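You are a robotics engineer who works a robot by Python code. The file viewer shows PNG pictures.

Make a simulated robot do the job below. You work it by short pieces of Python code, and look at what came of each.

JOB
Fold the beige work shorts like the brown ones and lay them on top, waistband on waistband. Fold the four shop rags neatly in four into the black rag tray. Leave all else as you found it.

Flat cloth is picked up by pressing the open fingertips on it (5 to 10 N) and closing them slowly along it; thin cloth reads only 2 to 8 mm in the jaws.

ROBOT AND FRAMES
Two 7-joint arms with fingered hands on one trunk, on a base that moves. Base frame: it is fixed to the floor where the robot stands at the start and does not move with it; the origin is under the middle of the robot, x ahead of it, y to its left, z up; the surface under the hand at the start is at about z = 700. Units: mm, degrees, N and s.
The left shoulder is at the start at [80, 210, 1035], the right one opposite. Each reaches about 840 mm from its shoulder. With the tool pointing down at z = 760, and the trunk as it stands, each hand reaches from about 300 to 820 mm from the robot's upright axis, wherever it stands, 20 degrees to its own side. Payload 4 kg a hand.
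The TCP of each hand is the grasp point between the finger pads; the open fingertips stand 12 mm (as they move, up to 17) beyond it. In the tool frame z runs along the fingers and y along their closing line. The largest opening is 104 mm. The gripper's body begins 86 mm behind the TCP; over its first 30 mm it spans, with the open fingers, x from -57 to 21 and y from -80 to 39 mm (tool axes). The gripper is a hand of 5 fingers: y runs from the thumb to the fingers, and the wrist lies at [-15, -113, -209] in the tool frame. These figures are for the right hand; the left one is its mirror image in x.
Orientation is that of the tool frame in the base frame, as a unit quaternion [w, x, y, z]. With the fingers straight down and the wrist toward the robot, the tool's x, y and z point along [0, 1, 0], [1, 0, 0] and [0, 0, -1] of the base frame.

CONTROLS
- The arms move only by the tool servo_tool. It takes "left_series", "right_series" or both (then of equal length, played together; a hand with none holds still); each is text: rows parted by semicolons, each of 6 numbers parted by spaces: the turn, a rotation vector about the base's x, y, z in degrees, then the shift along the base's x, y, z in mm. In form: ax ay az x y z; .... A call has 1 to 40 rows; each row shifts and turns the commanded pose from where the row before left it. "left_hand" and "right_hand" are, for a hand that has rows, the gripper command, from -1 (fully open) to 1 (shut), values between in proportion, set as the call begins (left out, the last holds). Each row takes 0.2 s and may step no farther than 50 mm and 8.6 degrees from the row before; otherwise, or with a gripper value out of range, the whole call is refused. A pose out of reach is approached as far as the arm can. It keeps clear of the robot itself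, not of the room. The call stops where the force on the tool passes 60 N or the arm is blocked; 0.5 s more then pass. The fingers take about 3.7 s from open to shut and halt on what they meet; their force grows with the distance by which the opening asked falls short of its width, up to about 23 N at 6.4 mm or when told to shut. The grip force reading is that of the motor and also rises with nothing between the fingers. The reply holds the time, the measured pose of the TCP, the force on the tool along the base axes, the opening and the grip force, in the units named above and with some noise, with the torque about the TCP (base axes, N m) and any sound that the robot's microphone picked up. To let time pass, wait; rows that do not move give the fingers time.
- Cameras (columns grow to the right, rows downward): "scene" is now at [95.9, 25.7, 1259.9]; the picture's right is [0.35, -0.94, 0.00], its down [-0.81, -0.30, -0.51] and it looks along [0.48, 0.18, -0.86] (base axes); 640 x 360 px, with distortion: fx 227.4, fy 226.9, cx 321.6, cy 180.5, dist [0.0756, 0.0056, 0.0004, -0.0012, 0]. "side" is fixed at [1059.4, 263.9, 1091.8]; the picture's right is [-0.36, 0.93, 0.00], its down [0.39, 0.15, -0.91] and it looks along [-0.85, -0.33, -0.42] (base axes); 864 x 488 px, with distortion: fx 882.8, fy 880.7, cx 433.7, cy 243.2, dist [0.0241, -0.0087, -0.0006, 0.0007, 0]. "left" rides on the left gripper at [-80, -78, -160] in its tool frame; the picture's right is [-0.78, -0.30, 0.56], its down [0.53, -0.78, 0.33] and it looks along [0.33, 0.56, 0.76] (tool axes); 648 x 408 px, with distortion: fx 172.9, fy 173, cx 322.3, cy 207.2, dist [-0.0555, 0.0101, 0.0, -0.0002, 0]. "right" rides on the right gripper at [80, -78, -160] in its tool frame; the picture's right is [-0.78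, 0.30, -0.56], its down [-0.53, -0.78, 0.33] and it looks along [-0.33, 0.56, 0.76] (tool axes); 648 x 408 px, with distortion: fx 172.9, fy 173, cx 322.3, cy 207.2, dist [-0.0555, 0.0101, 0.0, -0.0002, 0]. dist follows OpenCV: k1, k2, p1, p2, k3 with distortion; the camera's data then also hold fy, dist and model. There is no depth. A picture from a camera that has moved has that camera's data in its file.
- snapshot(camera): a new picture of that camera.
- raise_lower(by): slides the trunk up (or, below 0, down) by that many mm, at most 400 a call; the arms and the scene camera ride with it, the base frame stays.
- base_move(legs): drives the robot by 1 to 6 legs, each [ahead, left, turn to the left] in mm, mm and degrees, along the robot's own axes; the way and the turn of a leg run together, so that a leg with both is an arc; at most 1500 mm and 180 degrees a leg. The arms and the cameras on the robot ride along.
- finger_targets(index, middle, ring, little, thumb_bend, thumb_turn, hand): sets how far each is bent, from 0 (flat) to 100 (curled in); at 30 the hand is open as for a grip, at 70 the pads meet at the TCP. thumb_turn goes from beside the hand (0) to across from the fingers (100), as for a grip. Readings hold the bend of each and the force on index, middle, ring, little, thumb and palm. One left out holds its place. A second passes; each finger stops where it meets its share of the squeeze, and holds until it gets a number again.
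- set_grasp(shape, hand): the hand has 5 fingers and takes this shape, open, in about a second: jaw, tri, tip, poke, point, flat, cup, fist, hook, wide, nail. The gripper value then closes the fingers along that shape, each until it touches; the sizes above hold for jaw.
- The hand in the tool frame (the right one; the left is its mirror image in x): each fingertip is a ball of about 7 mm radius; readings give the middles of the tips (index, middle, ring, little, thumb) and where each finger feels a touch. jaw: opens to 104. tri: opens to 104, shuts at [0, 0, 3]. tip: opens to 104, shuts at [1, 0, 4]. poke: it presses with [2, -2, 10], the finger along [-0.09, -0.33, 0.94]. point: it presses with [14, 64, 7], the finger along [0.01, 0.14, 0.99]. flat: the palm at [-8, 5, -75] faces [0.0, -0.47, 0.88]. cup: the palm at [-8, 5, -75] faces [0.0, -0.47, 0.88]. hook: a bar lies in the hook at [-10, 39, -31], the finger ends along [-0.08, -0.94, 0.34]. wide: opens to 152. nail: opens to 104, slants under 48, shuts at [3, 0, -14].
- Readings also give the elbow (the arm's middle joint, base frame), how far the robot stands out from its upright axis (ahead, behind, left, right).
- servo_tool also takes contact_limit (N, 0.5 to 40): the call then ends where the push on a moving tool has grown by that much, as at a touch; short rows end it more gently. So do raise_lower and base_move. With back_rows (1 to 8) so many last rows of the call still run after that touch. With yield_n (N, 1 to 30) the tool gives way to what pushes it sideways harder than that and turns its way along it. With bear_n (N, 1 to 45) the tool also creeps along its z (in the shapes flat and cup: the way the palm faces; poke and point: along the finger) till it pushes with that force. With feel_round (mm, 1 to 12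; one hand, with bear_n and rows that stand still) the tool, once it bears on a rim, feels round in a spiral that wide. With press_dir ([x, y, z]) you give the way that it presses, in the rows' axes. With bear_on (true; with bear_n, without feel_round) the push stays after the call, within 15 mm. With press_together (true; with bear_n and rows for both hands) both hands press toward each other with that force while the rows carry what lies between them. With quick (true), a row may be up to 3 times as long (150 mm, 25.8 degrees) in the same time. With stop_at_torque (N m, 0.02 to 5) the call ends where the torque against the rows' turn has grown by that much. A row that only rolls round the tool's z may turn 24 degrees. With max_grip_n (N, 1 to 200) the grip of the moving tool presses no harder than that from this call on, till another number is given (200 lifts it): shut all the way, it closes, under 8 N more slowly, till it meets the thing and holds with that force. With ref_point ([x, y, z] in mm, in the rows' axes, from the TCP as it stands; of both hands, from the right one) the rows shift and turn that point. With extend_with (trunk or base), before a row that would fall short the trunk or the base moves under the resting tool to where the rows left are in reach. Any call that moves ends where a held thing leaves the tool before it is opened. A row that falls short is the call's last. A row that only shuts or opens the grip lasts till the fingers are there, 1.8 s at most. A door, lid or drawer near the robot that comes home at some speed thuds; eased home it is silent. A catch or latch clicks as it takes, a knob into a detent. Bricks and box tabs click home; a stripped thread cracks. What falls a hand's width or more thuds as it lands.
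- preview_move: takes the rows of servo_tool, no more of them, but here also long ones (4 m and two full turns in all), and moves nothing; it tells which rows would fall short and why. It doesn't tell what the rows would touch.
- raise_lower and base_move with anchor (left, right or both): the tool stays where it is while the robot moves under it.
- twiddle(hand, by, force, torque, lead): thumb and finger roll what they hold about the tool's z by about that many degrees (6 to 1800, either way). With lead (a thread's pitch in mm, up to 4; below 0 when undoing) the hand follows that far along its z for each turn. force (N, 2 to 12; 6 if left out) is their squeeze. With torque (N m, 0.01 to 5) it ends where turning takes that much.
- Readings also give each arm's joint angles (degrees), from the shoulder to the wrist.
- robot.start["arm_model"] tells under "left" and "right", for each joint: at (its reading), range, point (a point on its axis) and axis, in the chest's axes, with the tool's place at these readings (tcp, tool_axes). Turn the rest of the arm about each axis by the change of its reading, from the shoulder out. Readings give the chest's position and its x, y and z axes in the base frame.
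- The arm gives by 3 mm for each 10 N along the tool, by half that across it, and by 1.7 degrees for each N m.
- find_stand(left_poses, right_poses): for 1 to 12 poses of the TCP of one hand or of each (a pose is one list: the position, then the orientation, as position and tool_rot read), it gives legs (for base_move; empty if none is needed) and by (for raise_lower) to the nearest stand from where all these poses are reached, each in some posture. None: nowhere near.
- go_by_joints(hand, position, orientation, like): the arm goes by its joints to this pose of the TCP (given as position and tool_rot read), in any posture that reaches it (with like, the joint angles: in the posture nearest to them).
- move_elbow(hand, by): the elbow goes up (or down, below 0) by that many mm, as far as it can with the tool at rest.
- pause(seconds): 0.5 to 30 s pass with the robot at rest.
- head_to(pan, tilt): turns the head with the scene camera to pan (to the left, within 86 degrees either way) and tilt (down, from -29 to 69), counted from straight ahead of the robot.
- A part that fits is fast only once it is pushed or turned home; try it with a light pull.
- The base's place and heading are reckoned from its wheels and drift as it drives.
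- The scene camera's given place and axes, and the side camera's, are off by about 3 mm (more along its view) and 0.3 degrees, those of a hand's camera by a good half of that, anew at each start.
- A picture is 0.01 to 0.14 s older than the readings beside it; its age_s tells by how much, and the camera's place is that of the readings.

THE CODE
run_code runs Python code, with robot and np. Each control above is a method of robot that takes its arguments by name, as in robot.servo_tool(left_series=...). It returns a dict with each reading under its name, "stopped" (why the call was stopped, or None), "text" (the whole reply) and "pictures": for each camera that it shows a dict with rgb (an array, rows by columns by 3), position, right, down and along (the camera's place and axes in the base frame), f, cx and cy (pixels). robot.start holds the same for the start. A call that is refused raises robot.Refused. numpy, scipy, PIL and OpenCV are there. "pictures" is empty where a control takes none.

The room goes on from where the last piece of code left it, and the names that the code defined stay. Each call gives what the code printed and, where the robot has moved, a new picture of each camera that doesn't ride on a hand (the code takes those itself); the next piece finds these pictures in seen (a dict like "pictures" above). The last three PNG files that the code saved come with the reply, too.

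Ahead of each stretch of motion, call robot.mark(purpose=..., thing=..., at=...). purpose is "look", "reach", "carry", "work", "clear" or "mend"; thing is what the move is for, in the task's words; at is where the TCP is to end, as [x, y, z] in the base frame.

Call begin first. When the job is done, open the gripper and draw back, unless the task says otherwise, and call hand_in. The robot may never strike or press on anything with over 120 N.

Request:
begin()

```text
The code runs in /workdir/runs/start0.
time_s: 0.0
left_position: [413.4, 354.6, 814.1]
left_tool_rot: [0.0, 0.707, 0.707, -0.001]
left_wrist_force: [0.0, 0.0, 0.0]
left_torque: [0.0, 0.0, 0.0]
left_gripper_width: 103.7
left_gripper_force: 0.0
left_shape: jaw
left_bend: [30.0, 30.0, 30.0, 30.0, 30.0, 97.0]
left_finger forces: [0.0, 0.0, 0.0, 0.1, 0.0, 0.1]
left_fingertips: [[-5.1, 57.8, 3.1], [10.7, 58.6, 4.1], [28.4, 59.5, -0.7], [43.2, 56.8, -19.1], [-0.2, -59.0, 2.0]]
left_joint angles: [81.0, 42.6, -55.0, 119.1, 47.1, -97.3, 4.3]
left_elbow: [94.0, 405.0, 806.0]
right_position: [582.0, -49.7, 922.7]
right_tool_rot: [-0.001, 0.707, 0.707, -0.001]
right_wrist_force: [0.0, 0.0, 0.0]
right_torque: [0.0, 0.0, 0.0]
right_gripper_width: 103.7
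right_gripper_force: 0.1
right_shape: jaw
right_bend: [30.0, 30.0, 30.0, 30.0, 30.0, 97.0]
right_finger forces: [0.0, 0.0, 0.0, 0.1, 0.0, 0.0]
right_fingertips: [[5.3, 57.6, 3.1], [-11.1, 59.3, 4.3], [-28.3, 58.1, -0.4], [-43.2, 57.2, -18.8], [0.2, -58.8, 2.0]]
right_joint angles: [-44.5, 69.5, 36.9, 82.8, -44.6, -97.8, -8.5]
right_elbow: [268.0, -8.0, 915.0]
trunk travel left (down, up): [-410.0, 430.0]
robot x, y, heading: [2.0, 0.5, 0.2]
stands out: [660.0, 270.0, 480.0, 300.0]
chest position: [2.4, 1.5, 1034.8]
chest axes: [[1.0, 0.0, -0.0023], [0.0, 1.0, -0.0014], [0.0023, 0.0014, 1.0]]
head pan, tilt: [20.7, 59.3]
at 0 s; pictures: scene, side
```

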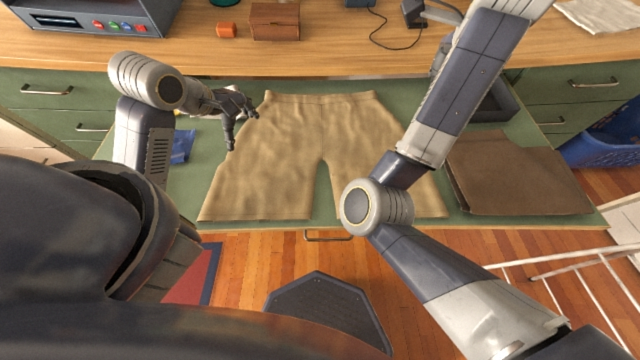

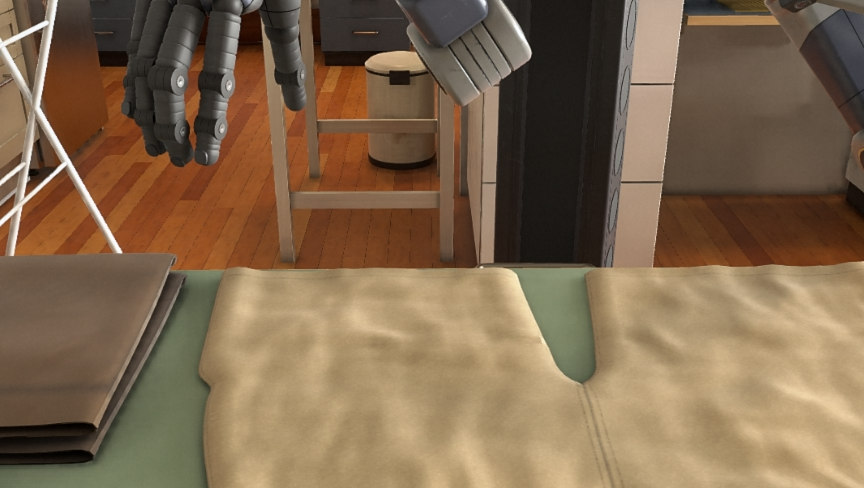

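```python
from PIL import Image
import cv2, json
print(robot.start.keys())
print({k:(v if k!='rgb' else v.shape) for k,v in robot.start['pictures']['scene'].items()})
print(robot.start['arm_model'])
def snap(c):
    r=robot.snapshot(camera=c)
    return r['pictures'][c]
def save(p,name,s=2,crop=None):
    im=p['rgb'] if isinstance(p,dict) else p
    if crop: im=im[crop[1]:crop[3],crop[0]:crop[2]]
    im=cv2.resize(im,None,fx=s,fy=s,interpolation=cv2.INTER_CUBIC)
    Image.fromarray(im).save(name)
P0={c:snap(c) for c in ['scene','left','right','side']}
save(P0['scene'],'a.png',3);save(P0['left'],'b.png',2);save(P0['right'],'c.png',2)
```

```text
dict_keys(['stopped', 'text', 'time_s', 'left_position', 'left_tool_rot', 'left_wrist_force', 'left_torque', 'left_gripper_width', 'left_gripper_force', 'left_shape', 'left_bend', 'left_finger forces', 'left_fingertips', 'left_joint angles', 'left_elbow', 'right_position', 'right_tool_rot', 'right_wrist_force', 'right_torque', 'right_gripper_width', 'right_gripper_force', 'right_shape', 'right_bend', 'right_finger forces', 'right_fingertips', 'right_joint angles', 'right_elbow', 'trunk travel left (down, up)', 'robot x, y, heading', 'stands out', 'chest position', 'chest axes', 'head pan, tilt', 'pictures', 'arm_model'])
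{'position': array([  95.9,   25.7, 1259.9]), 'right': array([ 3.538e-01, -9.353e-01,  5.000e-04]), 'down': array([-0.8057, -0.305 , -0.5078]), 'along': array([ 0.4751,  0.1792, -0.8615]), 'f': 227.4, 'cx': 321.6, 'cy': 180.5, 'fy': 226.9, 'dist': array([ 0.0756,  0.0056,  0.0004, -0.0012,  0.    ]), 'model': 'radial', 'age_s': 0.034, 'rgb': (360, 640, 3)}
{'left': {'at': [80.96, 42.65, -54.99, 119.11, 47.12, -97.31, 4.27], 'range': [[-107.0, 107.0], [-66.0, 124.0], [-147.0, 147.0], [2.0, 147.0], [-164.0, 164.0], [-115.0, 115.0], [-172.0, 172.0]], 'point': [[77.5, 208.4, 70.6], [77.6, 208.5, 0.6], [87.3, 268.8, -65.5], [92.6, 403.8, -227.6], [150.5, 382.1, -151.4], [295.5, 366.9, -8.8], [337.8, 367.0, -64.6]], 'axis': [[-0.0023, -0.0014, 1.0], [0.9876, -0.1571, 0.002], [-0.1081, -0.6701, 0.7344], [0.4732, -0.6843, -0.5548], [-0.7112, 0.0748, -0.699], [-0.0589, -0.9972, -0.0468], [-0.6042, -0.0017, 0.7968]], 'slides': [False, False, False, False, False, False, False], 'tcp': [409.7, 352.3, -217.7], 'tool_axes': [[-0.0005, 1.0, 0.0017], [1.0, 0.0004, 0.003], [0.003, 0.0017, -1.0]]}, 'right': {'at': [-44.51, 69.46, 36.88, 82.78, -44.6, -97.84, -8.47], 'range': [[-107.0, 107.0], [-66.0, 124.0], [-147.0, 147.0], [2.0, 147.0], [-164.0, 164.0], [-115.0, 115.0], [-172.0, 172.0]], 'point': [[77.5, -211.6, 70.0], [77.6, -211.5, 0.0], [137.8, -152.4, -31.4], [265.8, -9.7, -119.6], [321.1, -37.6, -43.5], [463.6, -67.7, 99.3], [505.9, -67.6, 43.6]], 'axis': [[0.0023, 0.0014, -1.0], [0.7011, -0.7131, 0.0006], [0.6686, 0.657, -0.3485], [0.4119, -0.7172, -0.5621], [0.6983, -0.1479, 0.7004], [-0.1179, -0.9888, -0.0913], [0.6043, 0.0015, -0.7968]], 'slides': [False, False, False, False, False, False, False], 'tcp': [577.7, -52.3, -109.5], 'tool_axes': [[0.0006, 1.0, 0.0024], [1.0, -0.0006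, 0.0031], [0.0031, 0.0024, -1.0]]}}
at 0 s; pictures: a.png, b.png, c.png
```

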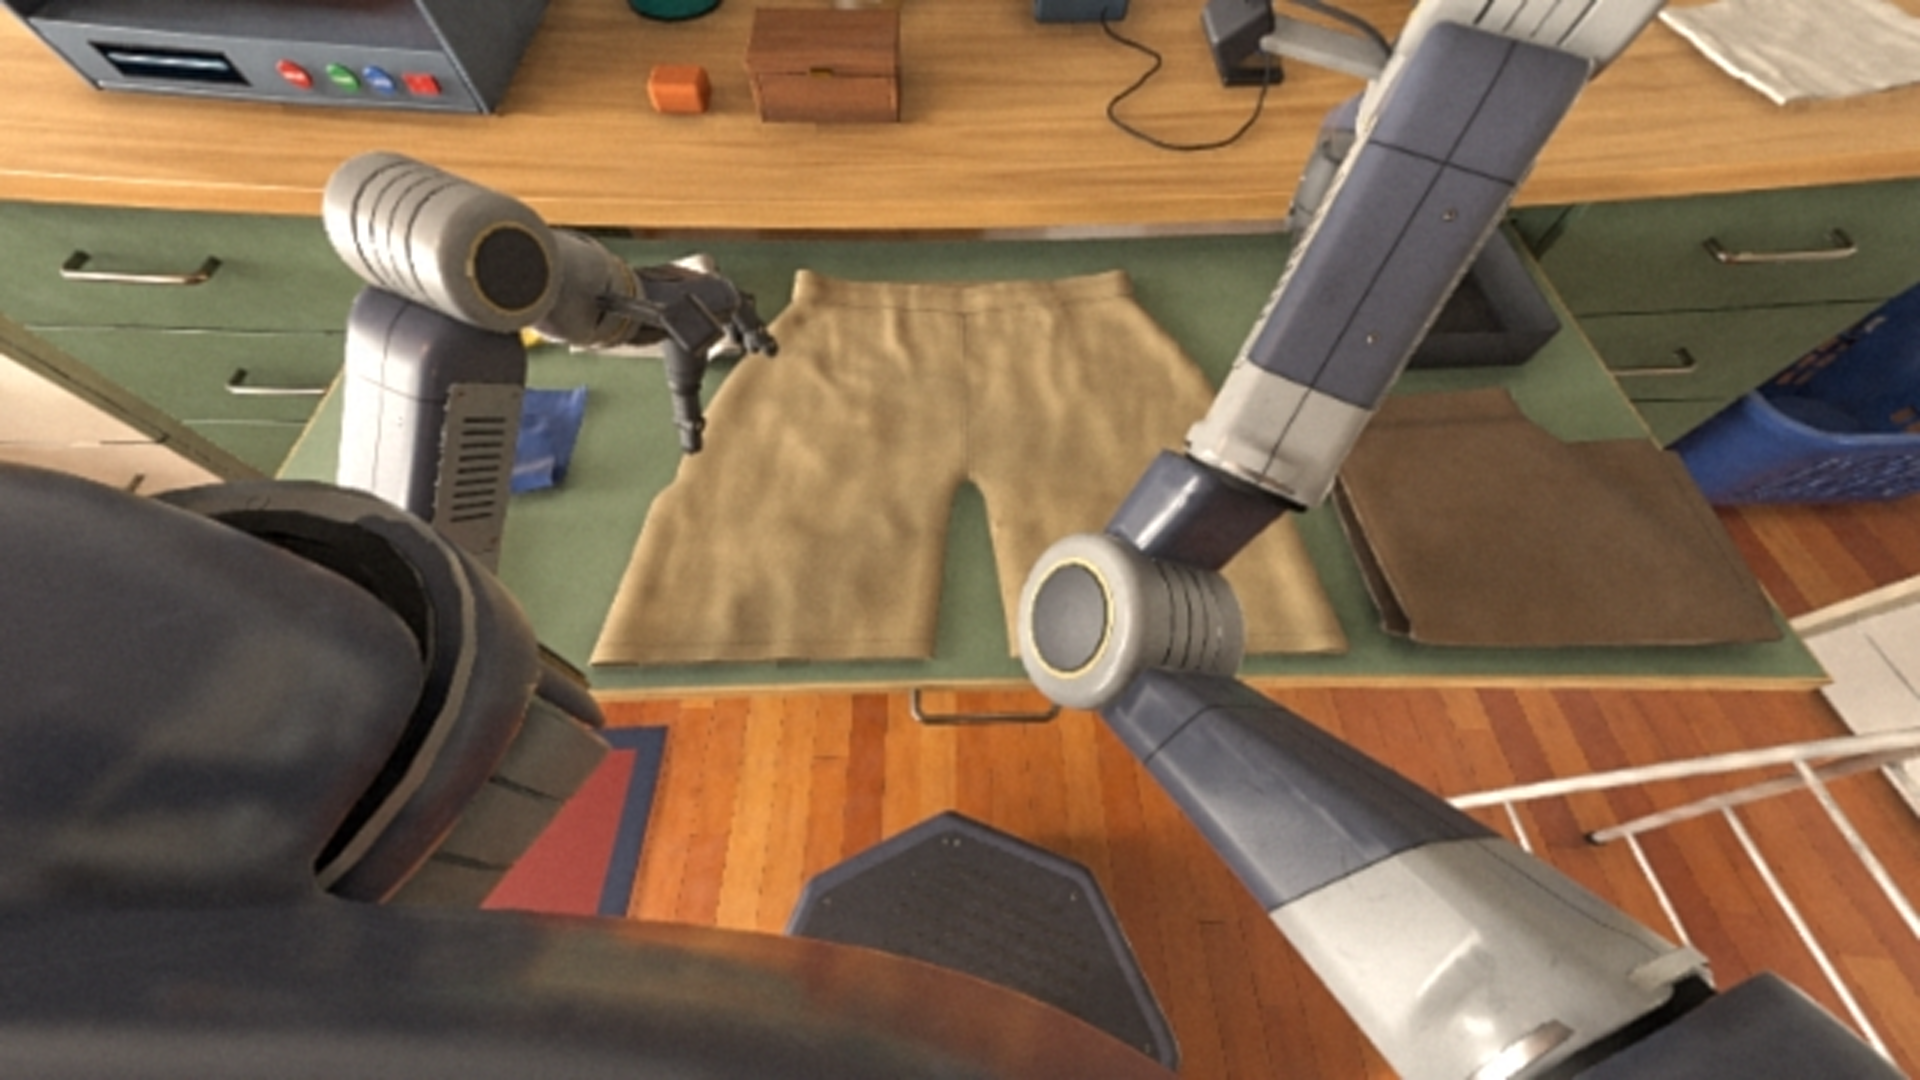

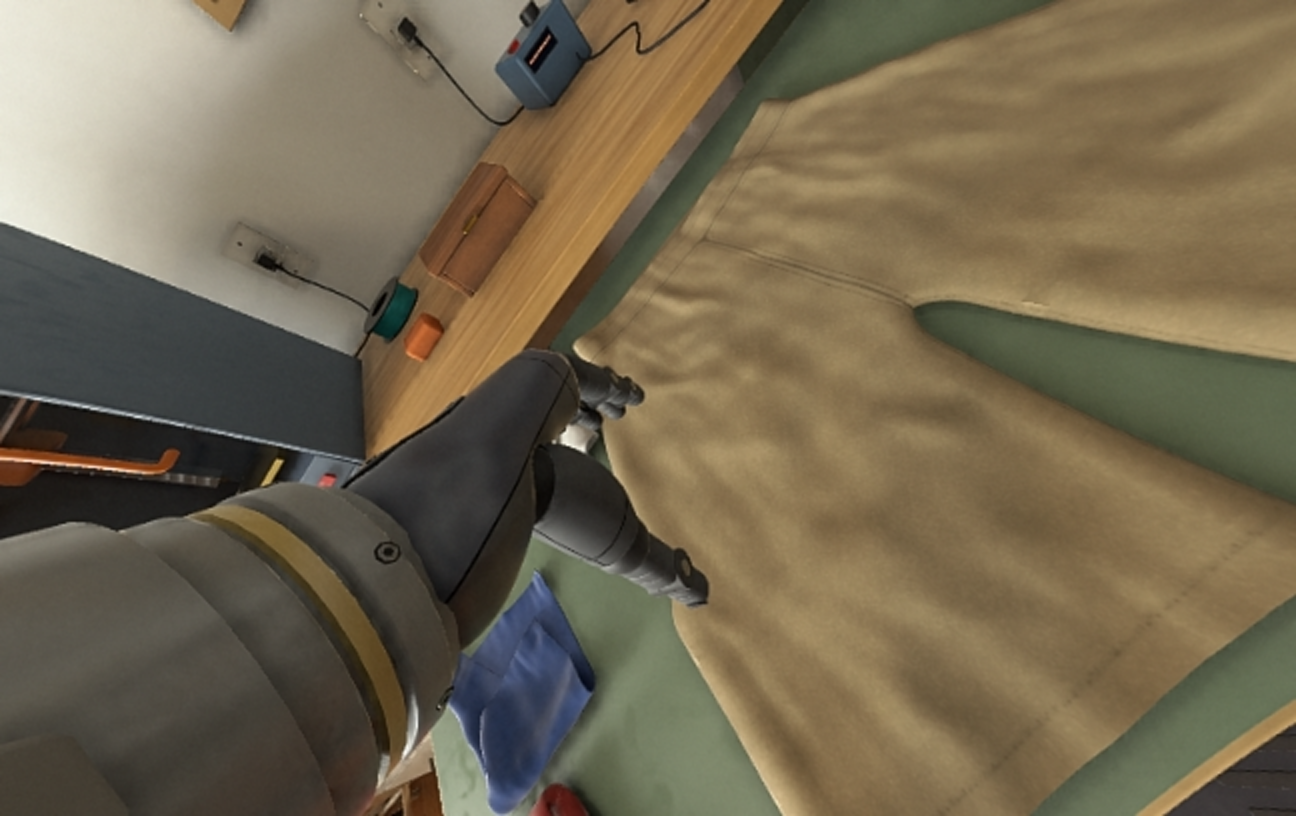

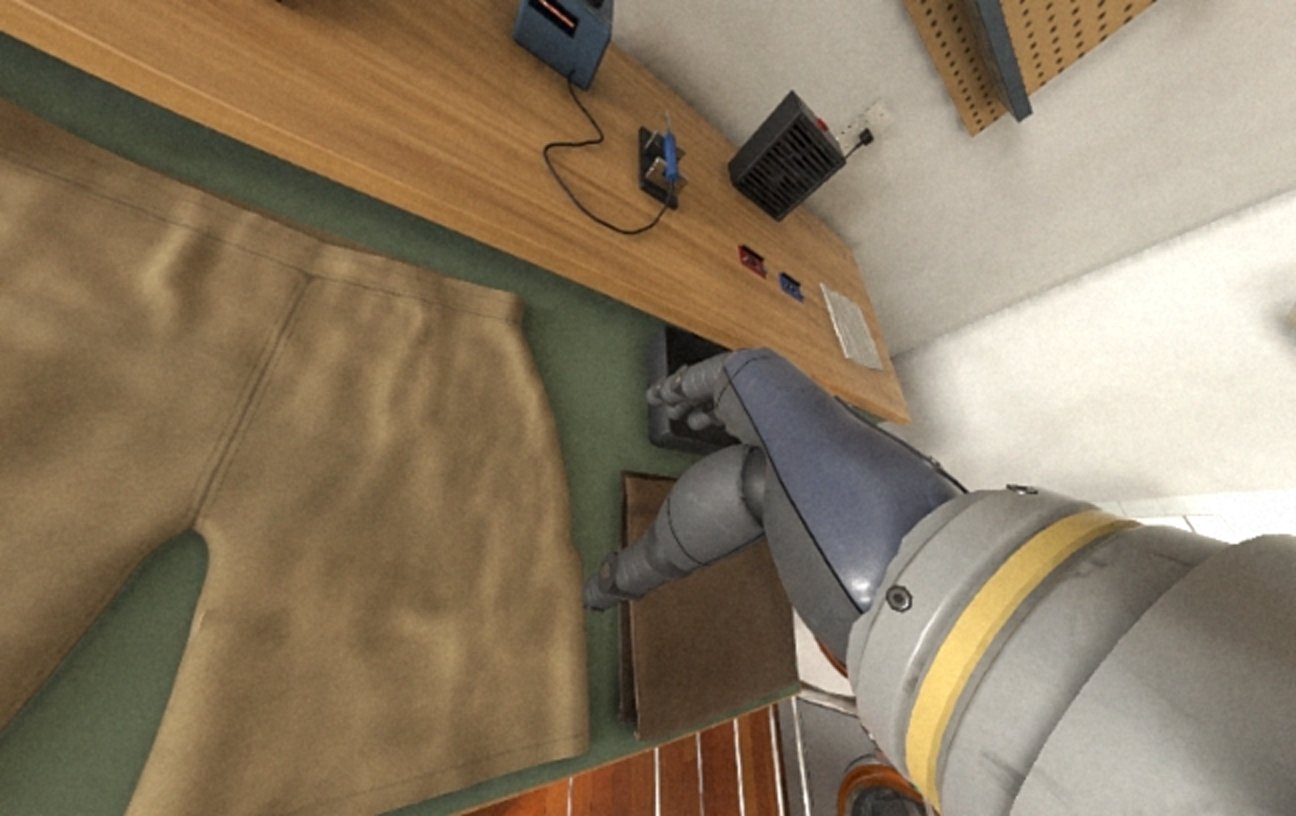

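```python
from scipy.spatial.transform import Rotation as Rot
def K(p): return np.array([[p['f'],0,p['cx']],[0,p.get('fy',p['f']),p['cy']],[0,0,1.]])
def Rm(p): return np.array([p['right'],p['down'],p['along']],float)
def proj(p,X):
    X=np.asarray(X,float).reshape(-1,3)
    c=(X-p['position'])@Rm(p).T
    z=np.where(c[:,2]>1,c[:,2],np.nan)
    x=c[:,0]/z;y=c[:,1]/z
    k1,k2,p1,p2,k3=p['dist']
    r2=x*x+y*y
    r2=np.where(r2>9,np.nan,r2)
    d=1+k1*r2+k2*r2**2+k3*r2**3
    xd=x*d+2*p1*x*y+p2*(r2+2*x*x); yd=y*d+p1*(r2+2*y*y)+2*p2*x*y
    return np.stack([p['f']*xd+p['cx'],p['fy']*yd+p['cy']],1)
def ray(p,u,v):
    n=cv2.undistortPointsIter(np.array([[[u,v]]],float),K(p),np.array(p['dist'],float),None,None,(3,100,1e-9))[0,0]
    d=np.array([n[0],n[1],1.])@Rm(p)
    return d/np.linalg.norm(d)
def back(p,u,v,z=700):
    d=ray(p,u,v); o=np.array(p['position'],float)
    return o+d*(z-o[2])/d[2]
def tri(obs):
    A=np.zeros((3,3));b=np.zeros(3)
    for p,u,v in obs:
        d=ray(p,u,v);M=np.eye(3)-np.outer(d,d);A+=M;b+=M@p['position']
    X=np.linalg.solve(A,b)
    return X,[np.round(proj(p,X)[0]-[u,v],1) for p,u,v in obs]
# board frame
TH=np.radians(20.7)
def B2W(a,b,z=0): return np.array([a*np.cos(TH)-b*np.sin(TH),a*np.sin(TH)+b*np.cos(TH),z])
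def W2B(X): return np.array([X[0]*np.cos(TH)+X[1]*np.sin(TH),-X[0]*np.sin(TH)+X[1]*np.cos(TH),X[2]])
def ortho(p,ar=(200,1000),br=(-750,750),z=700,s=1.2,name=None,grid=50):
    aa=np.arange(ar[1],ar[0],-1/s);bb=np.arange(br[1],br[0],-1/s)
    A,Bb=np.meshgrid(aa,bb,indexing='ij')
    X=np.stack([A*np.cos(TH)-Bb*np.sin(TH),A*np.sin(TH)+Bb*np.cos(TH),np.full_like(A,z)],-1)
    uv=np.nan_to_num(proj(p,X.reshape(-1,3)),nan=-100).reshape(A.shape+(2,)).astype(np.float32)
    im=cv2.remap(p['rgb'],uv[...,0],uv[...,1],cv2.INTER_CUBIC)
    if grid:
        ov=im.copy()
        for a in range(int(np.ceil(ar[0]/grid))*grid,int(ar[1]),grid):
            r=int(round((ar[1]-a)*s));cv2.line(ov,(0,r),(im.shape[1],r),(255,255,255),1)
        for b in range(int(np.ceil(br[0]/grid))*grid,int(br[1]),grid):
            c=int(round((br[1]-b)*s));cv2.line(ov,(c,0),(c,im.shape[0]),(255,255,255),1)
        im=cv2.addWeighted(im,0.8,ov,0.2,0)
        for a in range(int(np.ceil(ar[0]/grid))*grid,int(ar[1]),grid):
            r=int(round((ar[1]-a)*s));cv2.putText(im,str(a),(2,r+4),0,0.45,(0,255,255),1,cv2.LINE_AA)
        for b in range(int(np.ceil(br[0]/grid))*grid,int(br[1]),grid):
            c=int(round((br[1]-b)*s));cv2.putText(im,str(b),(c-15,14),0,0.42,(0,255,255),1,cv2.LINE_AA)
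    if name: Image.fromarray(im).save(name)
    return im
ortho(P0['scene'],name='a.png');ortho(P0['left'],name='b.png');ortho(P0['right'],name='c.png');
```

```text
at 0 s; pictures: a.png, b.png, c.png
```

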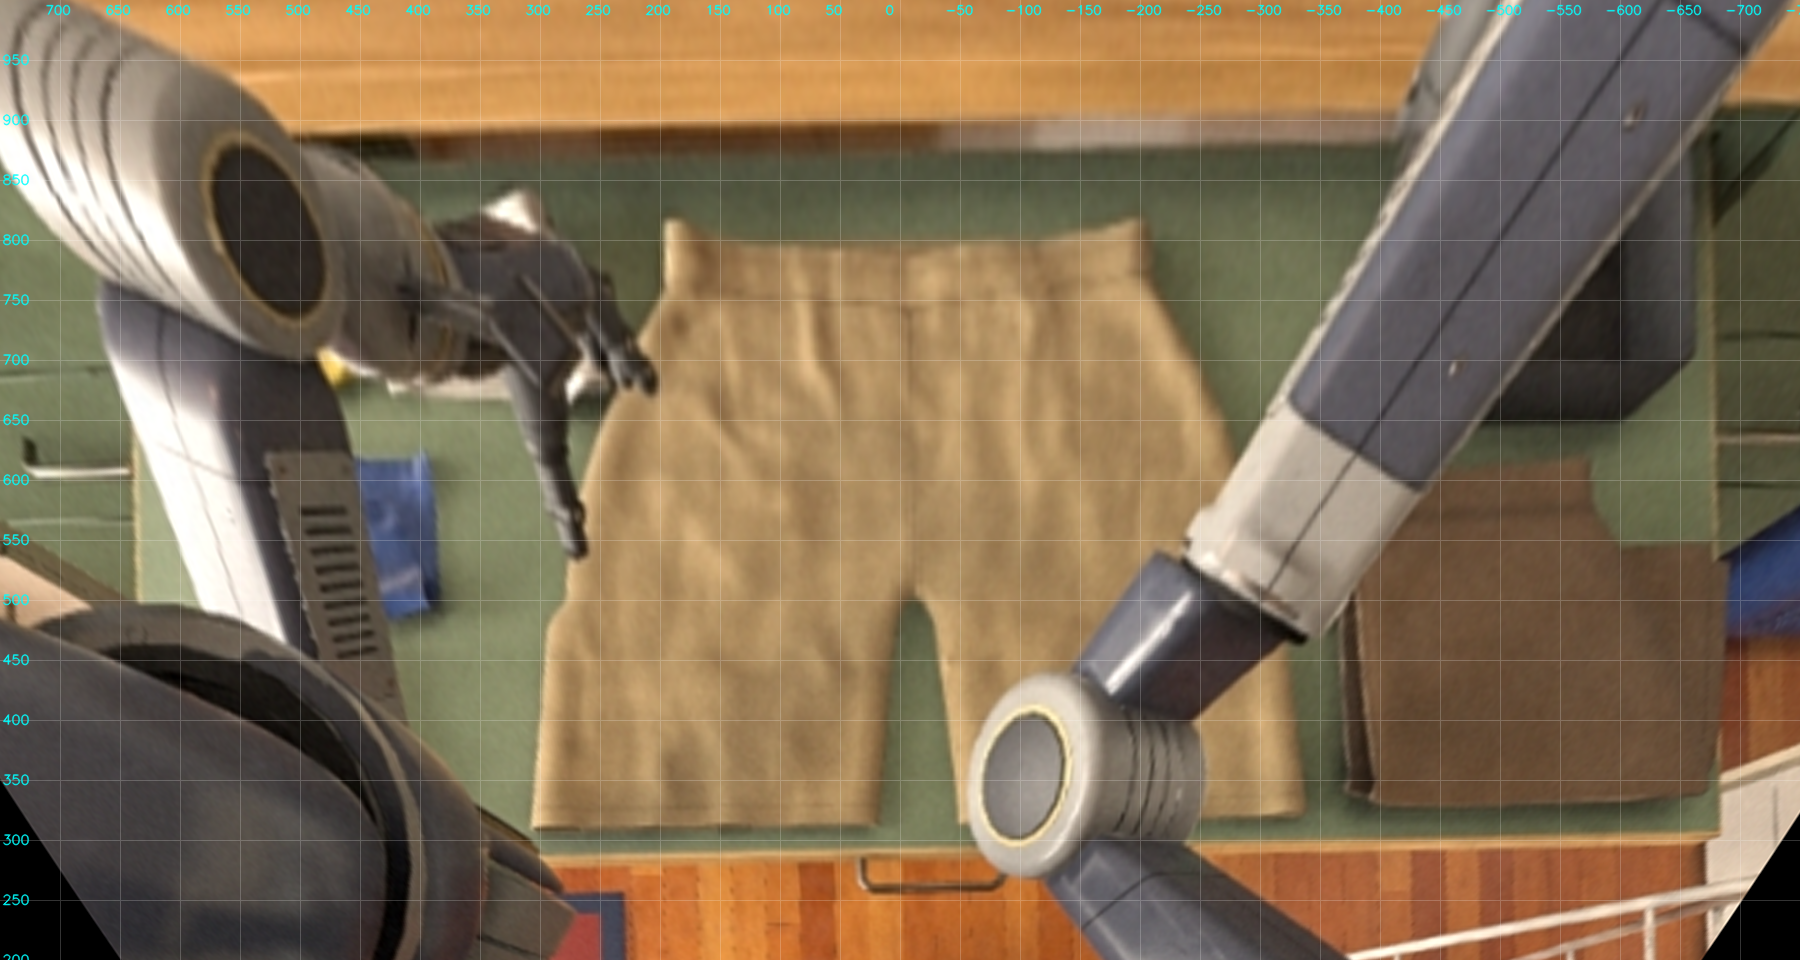

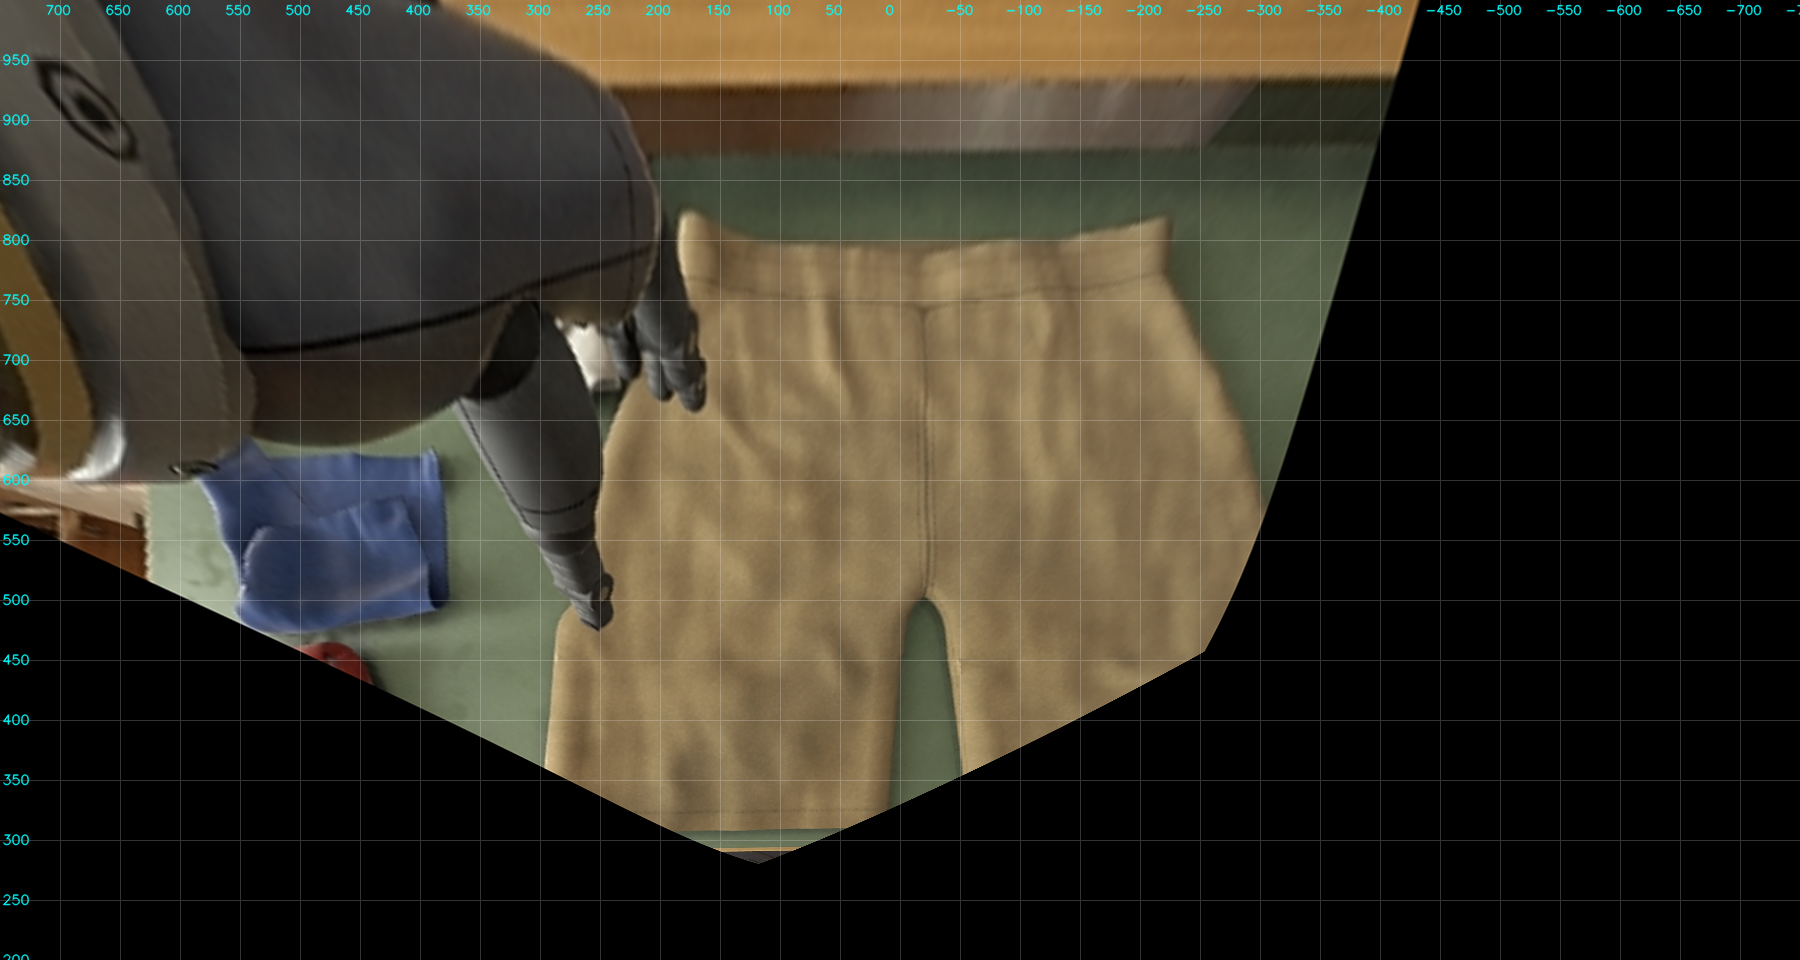

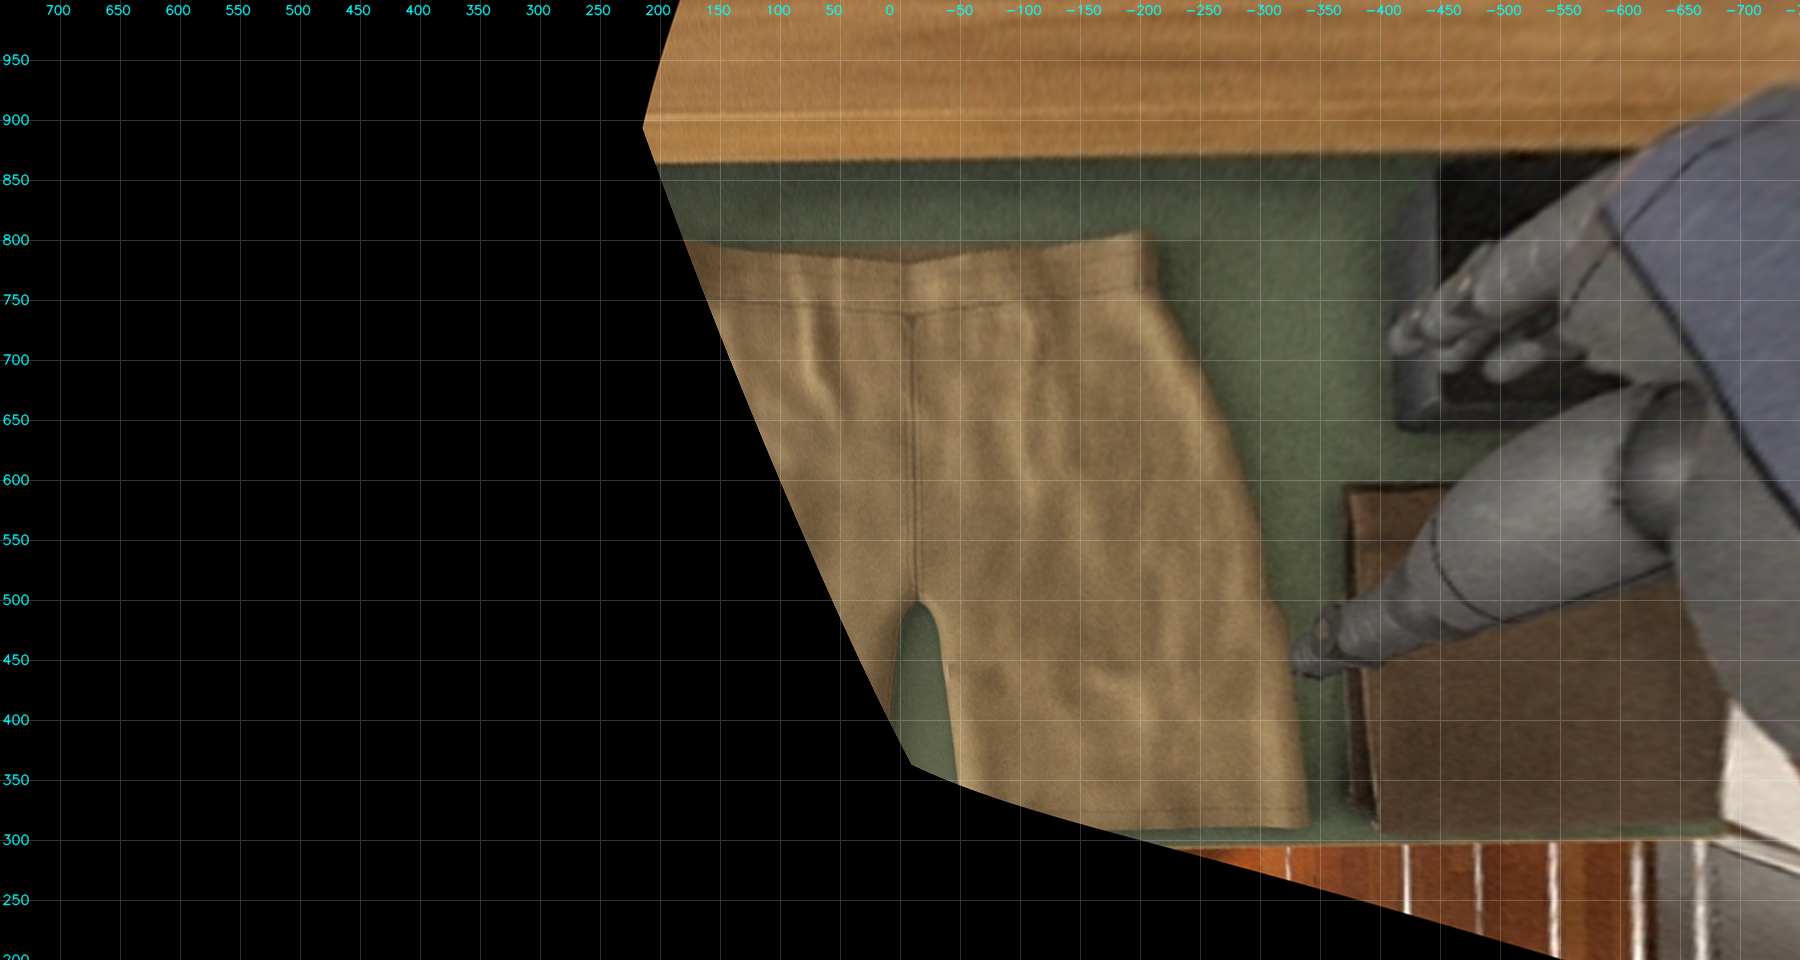

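```python
TH=np.radians(21.6)
def avg(c,n=6):
    ps=[snap(c) for i in range(n)]
    p=dict(ps[-1]); p['rgb']=np.mean([q['rgb'].astype(float) for q in ps],0).round().astype(np.uint8)
    return p
P0={c:avg(c) for c in ['scene','left','right','side']}
def gam(im,g=0.6): return (255*(im/255.)**g).astype(np.uint8)
save(gam(P0['side']['rgb']),'a.png',5,(0,230,280,488))
save(gam(P0['scene']['rgb']),'b.png',7,(420,60,640,230))
save(gam(P0['right']['rgb']),'c.png',6,(270,140,470,400))
```

```text
at 0 s; pictures: a.png, b.png, c.png
```

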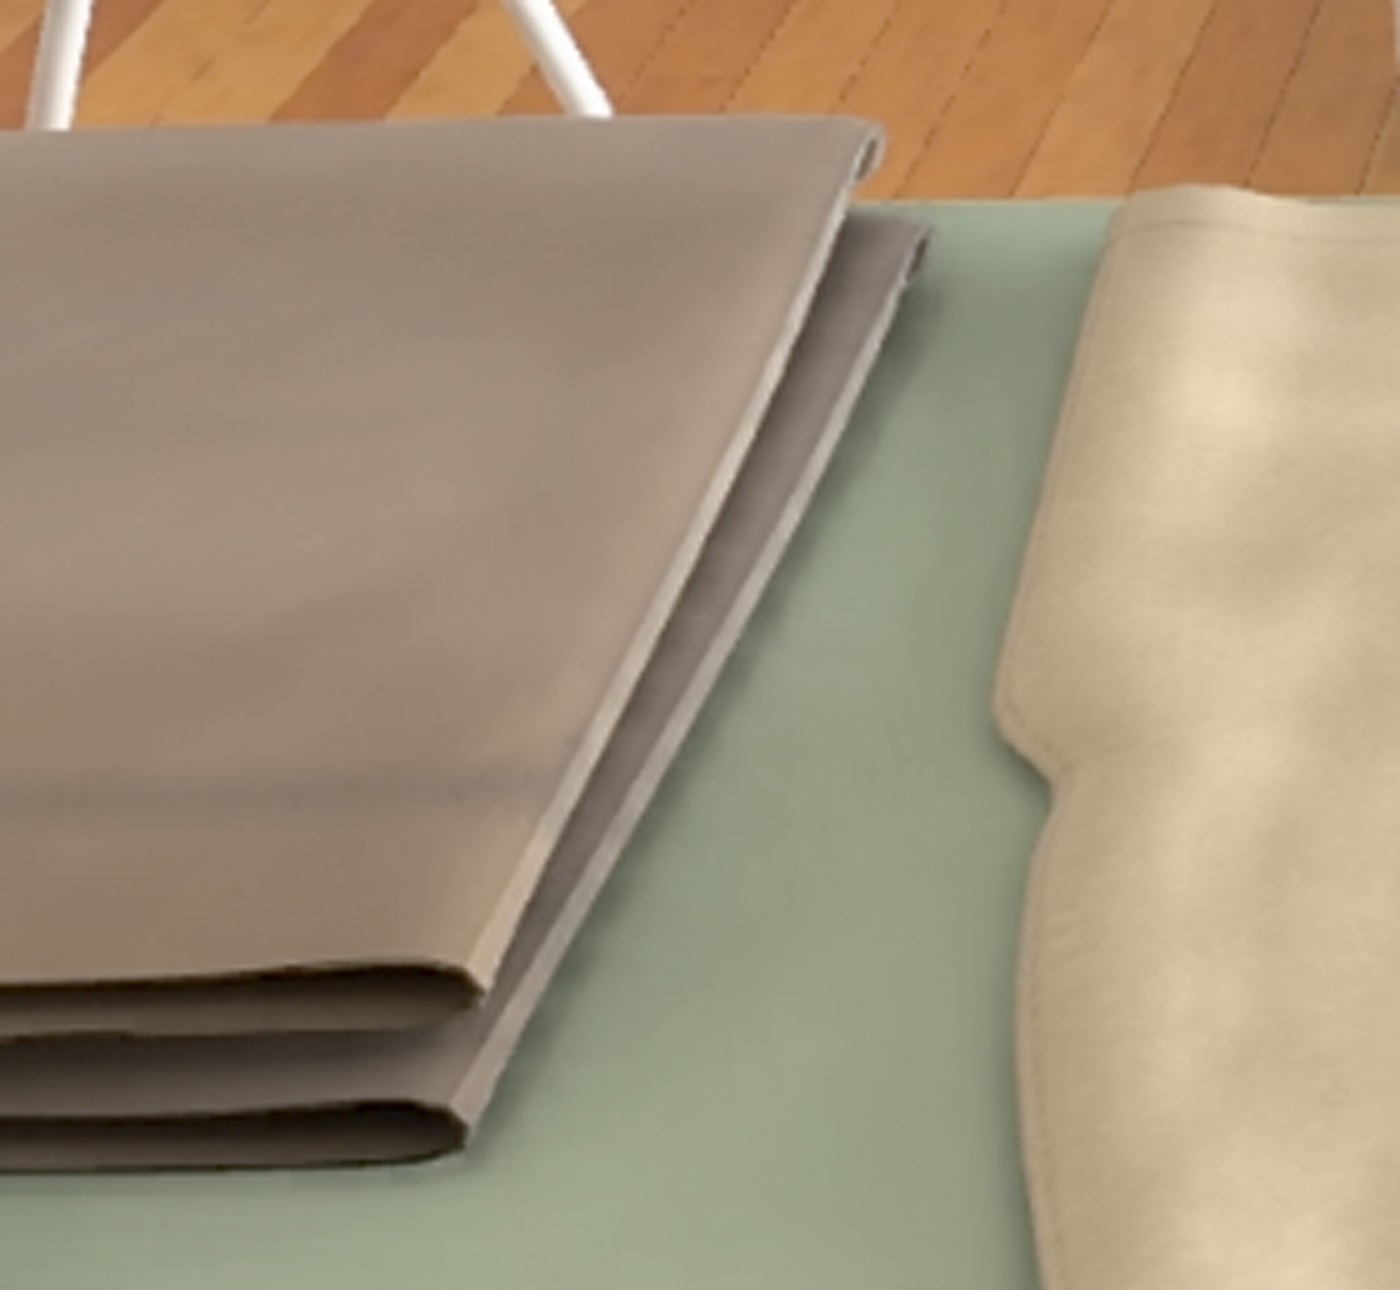

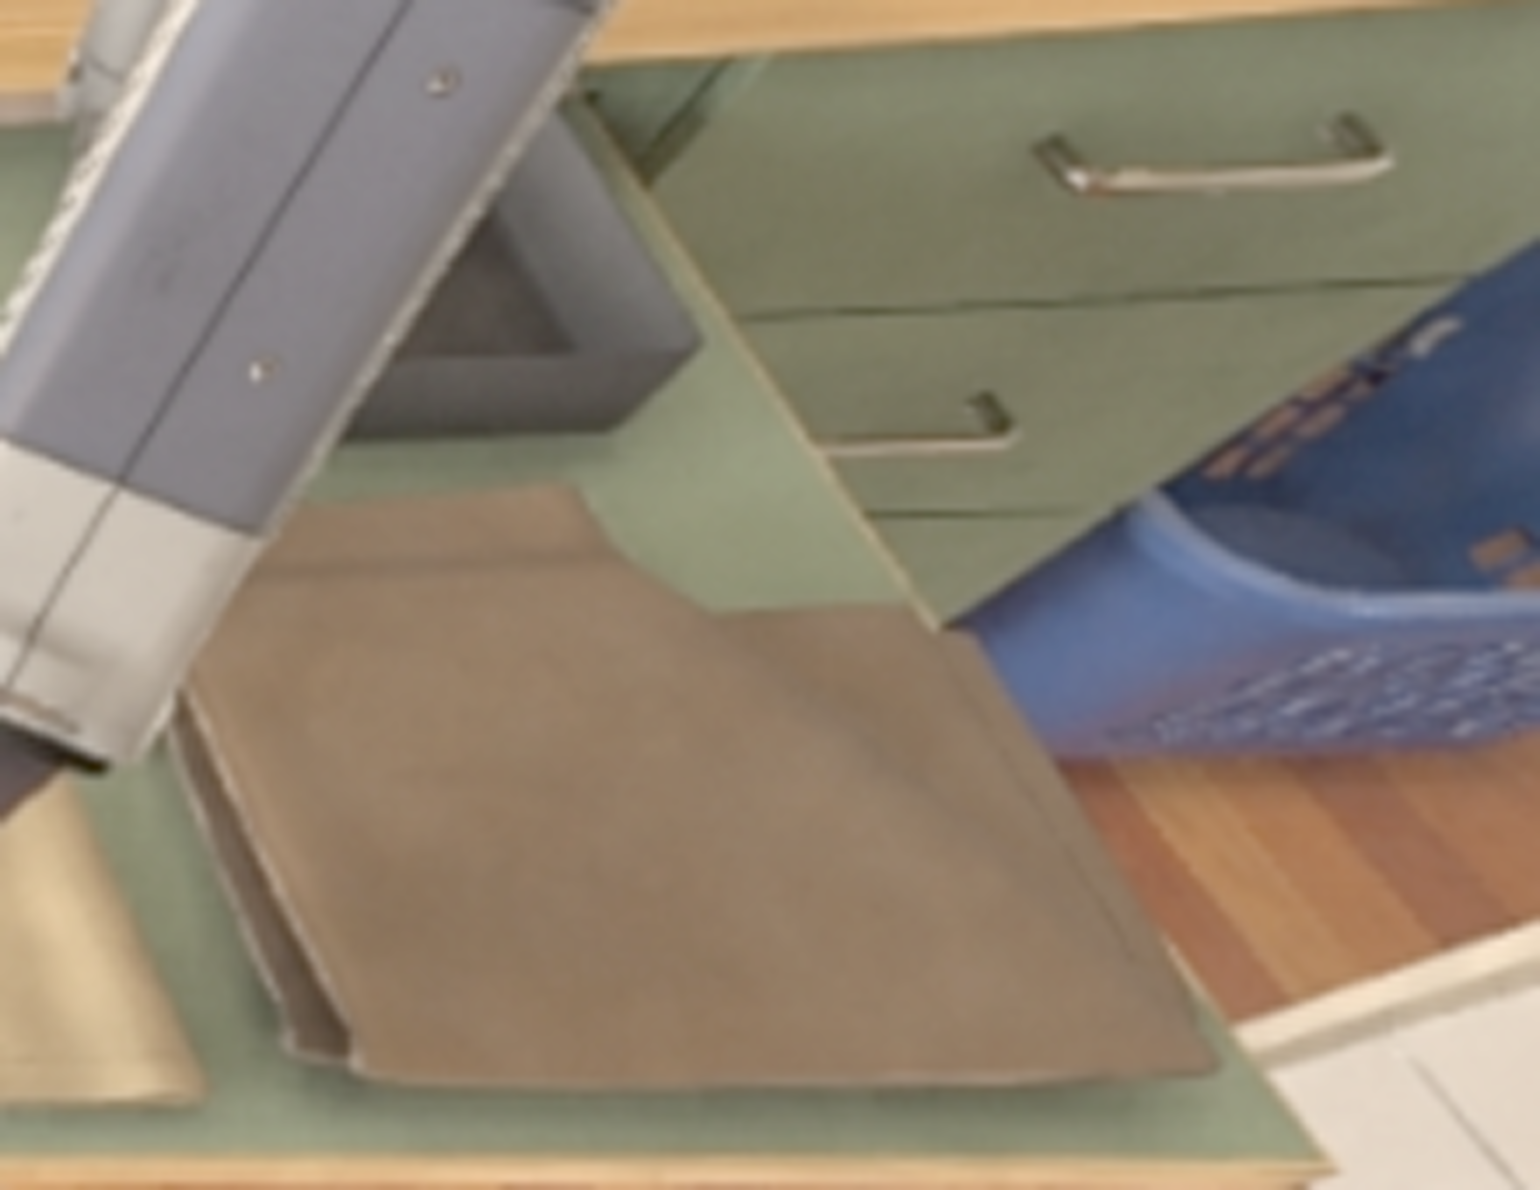

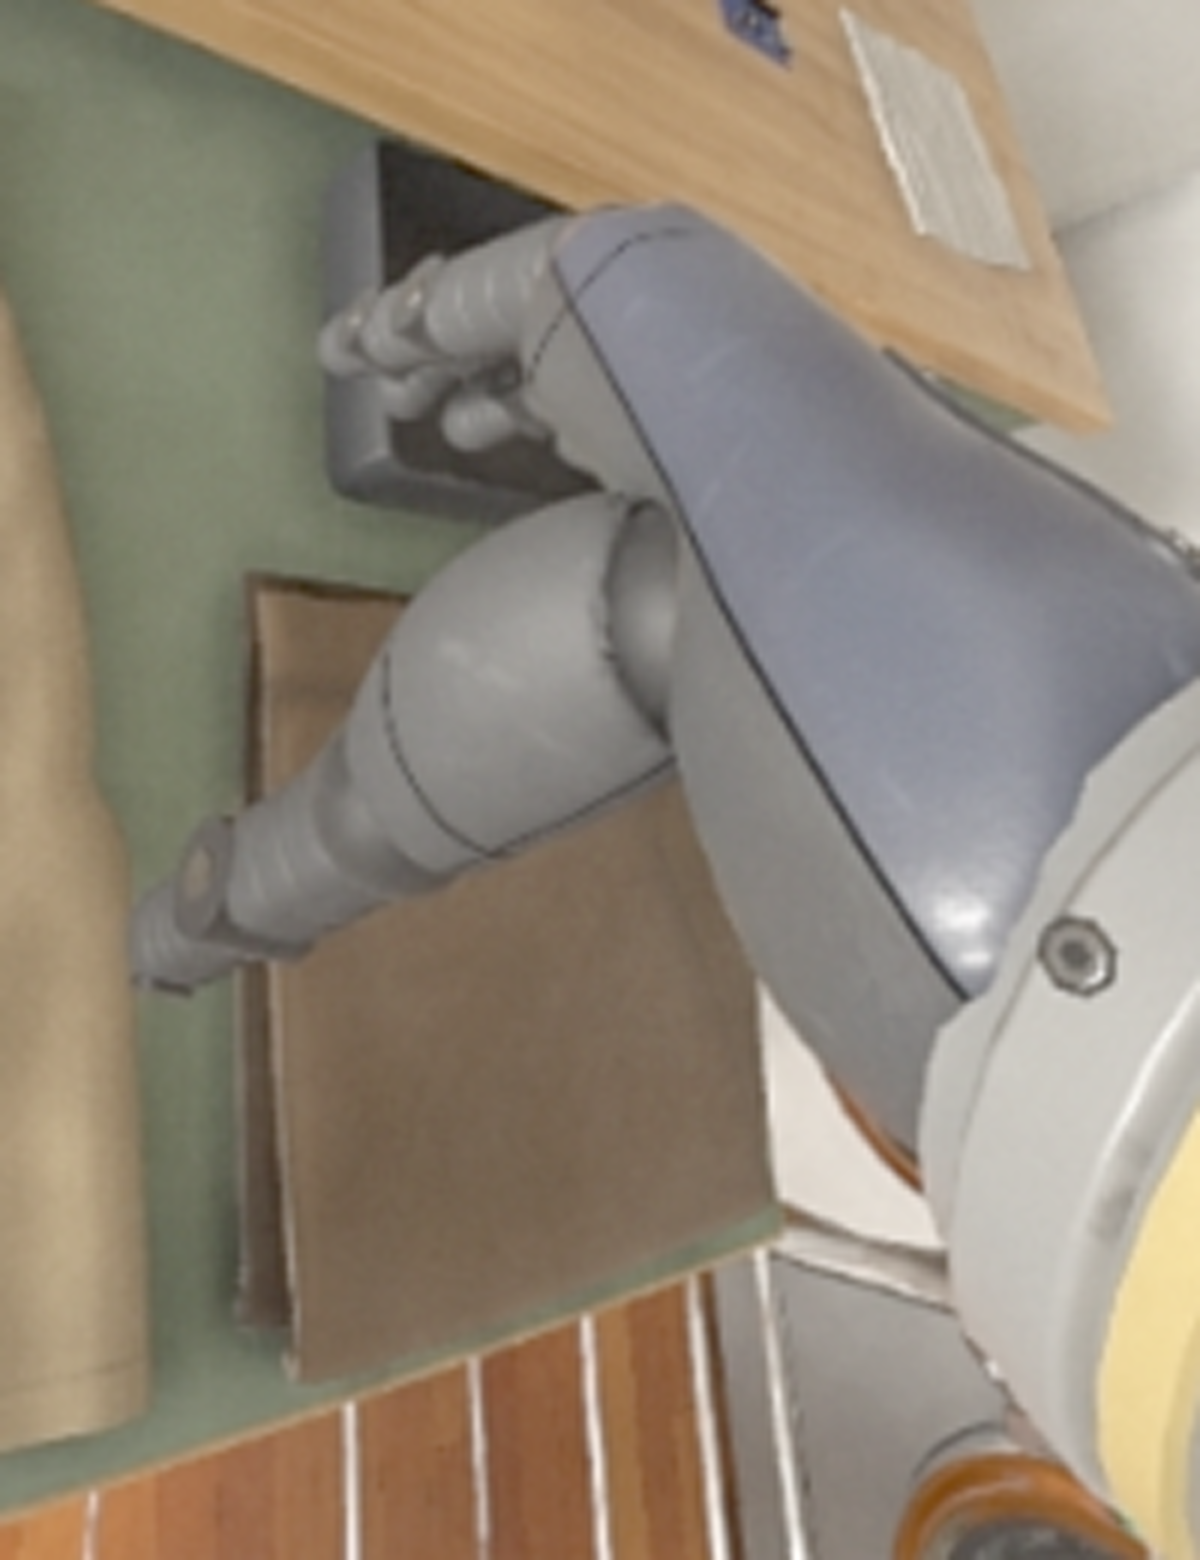

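```python
np.set_printoptions(precision=1,suppress=True)
for c in P0: print(c,W2B(P0[c]['position']))
# bench edge: rectify at several heights and compare profiles
def prof(p,z,b0,b1):
    return ortho(p,ar=(700,950),br=(b0,b1),z=z,s=2,grid=0)
rows=[]
for z in (760,780,800,820):
    row=[ortho(P0[c],ar=(720,860),br=(-200,0),z=z,s=2,grid=20) for c in ('scene','left','right')]
    rows.append(np.hstack(row))
Image.fromarray(np.vstack(rows)).save('a.png')
ortho(P0['scene'],ar=(250,900),br=(-400,400),z=705,s=2,name='b.png')
ortho(P0['side'],ar=(250,900),br=(-600,300),z=705,s=2,name='c.png');
```

```text
scene [  98.6  -11.4 1259.9]
left [413.9 131.9 975.2]
right [ 480.1 -157.  1083.6]
side [1082.2 -144.6 1091.8]
at 0 s; pictures: a.png, b.png, c.png
```

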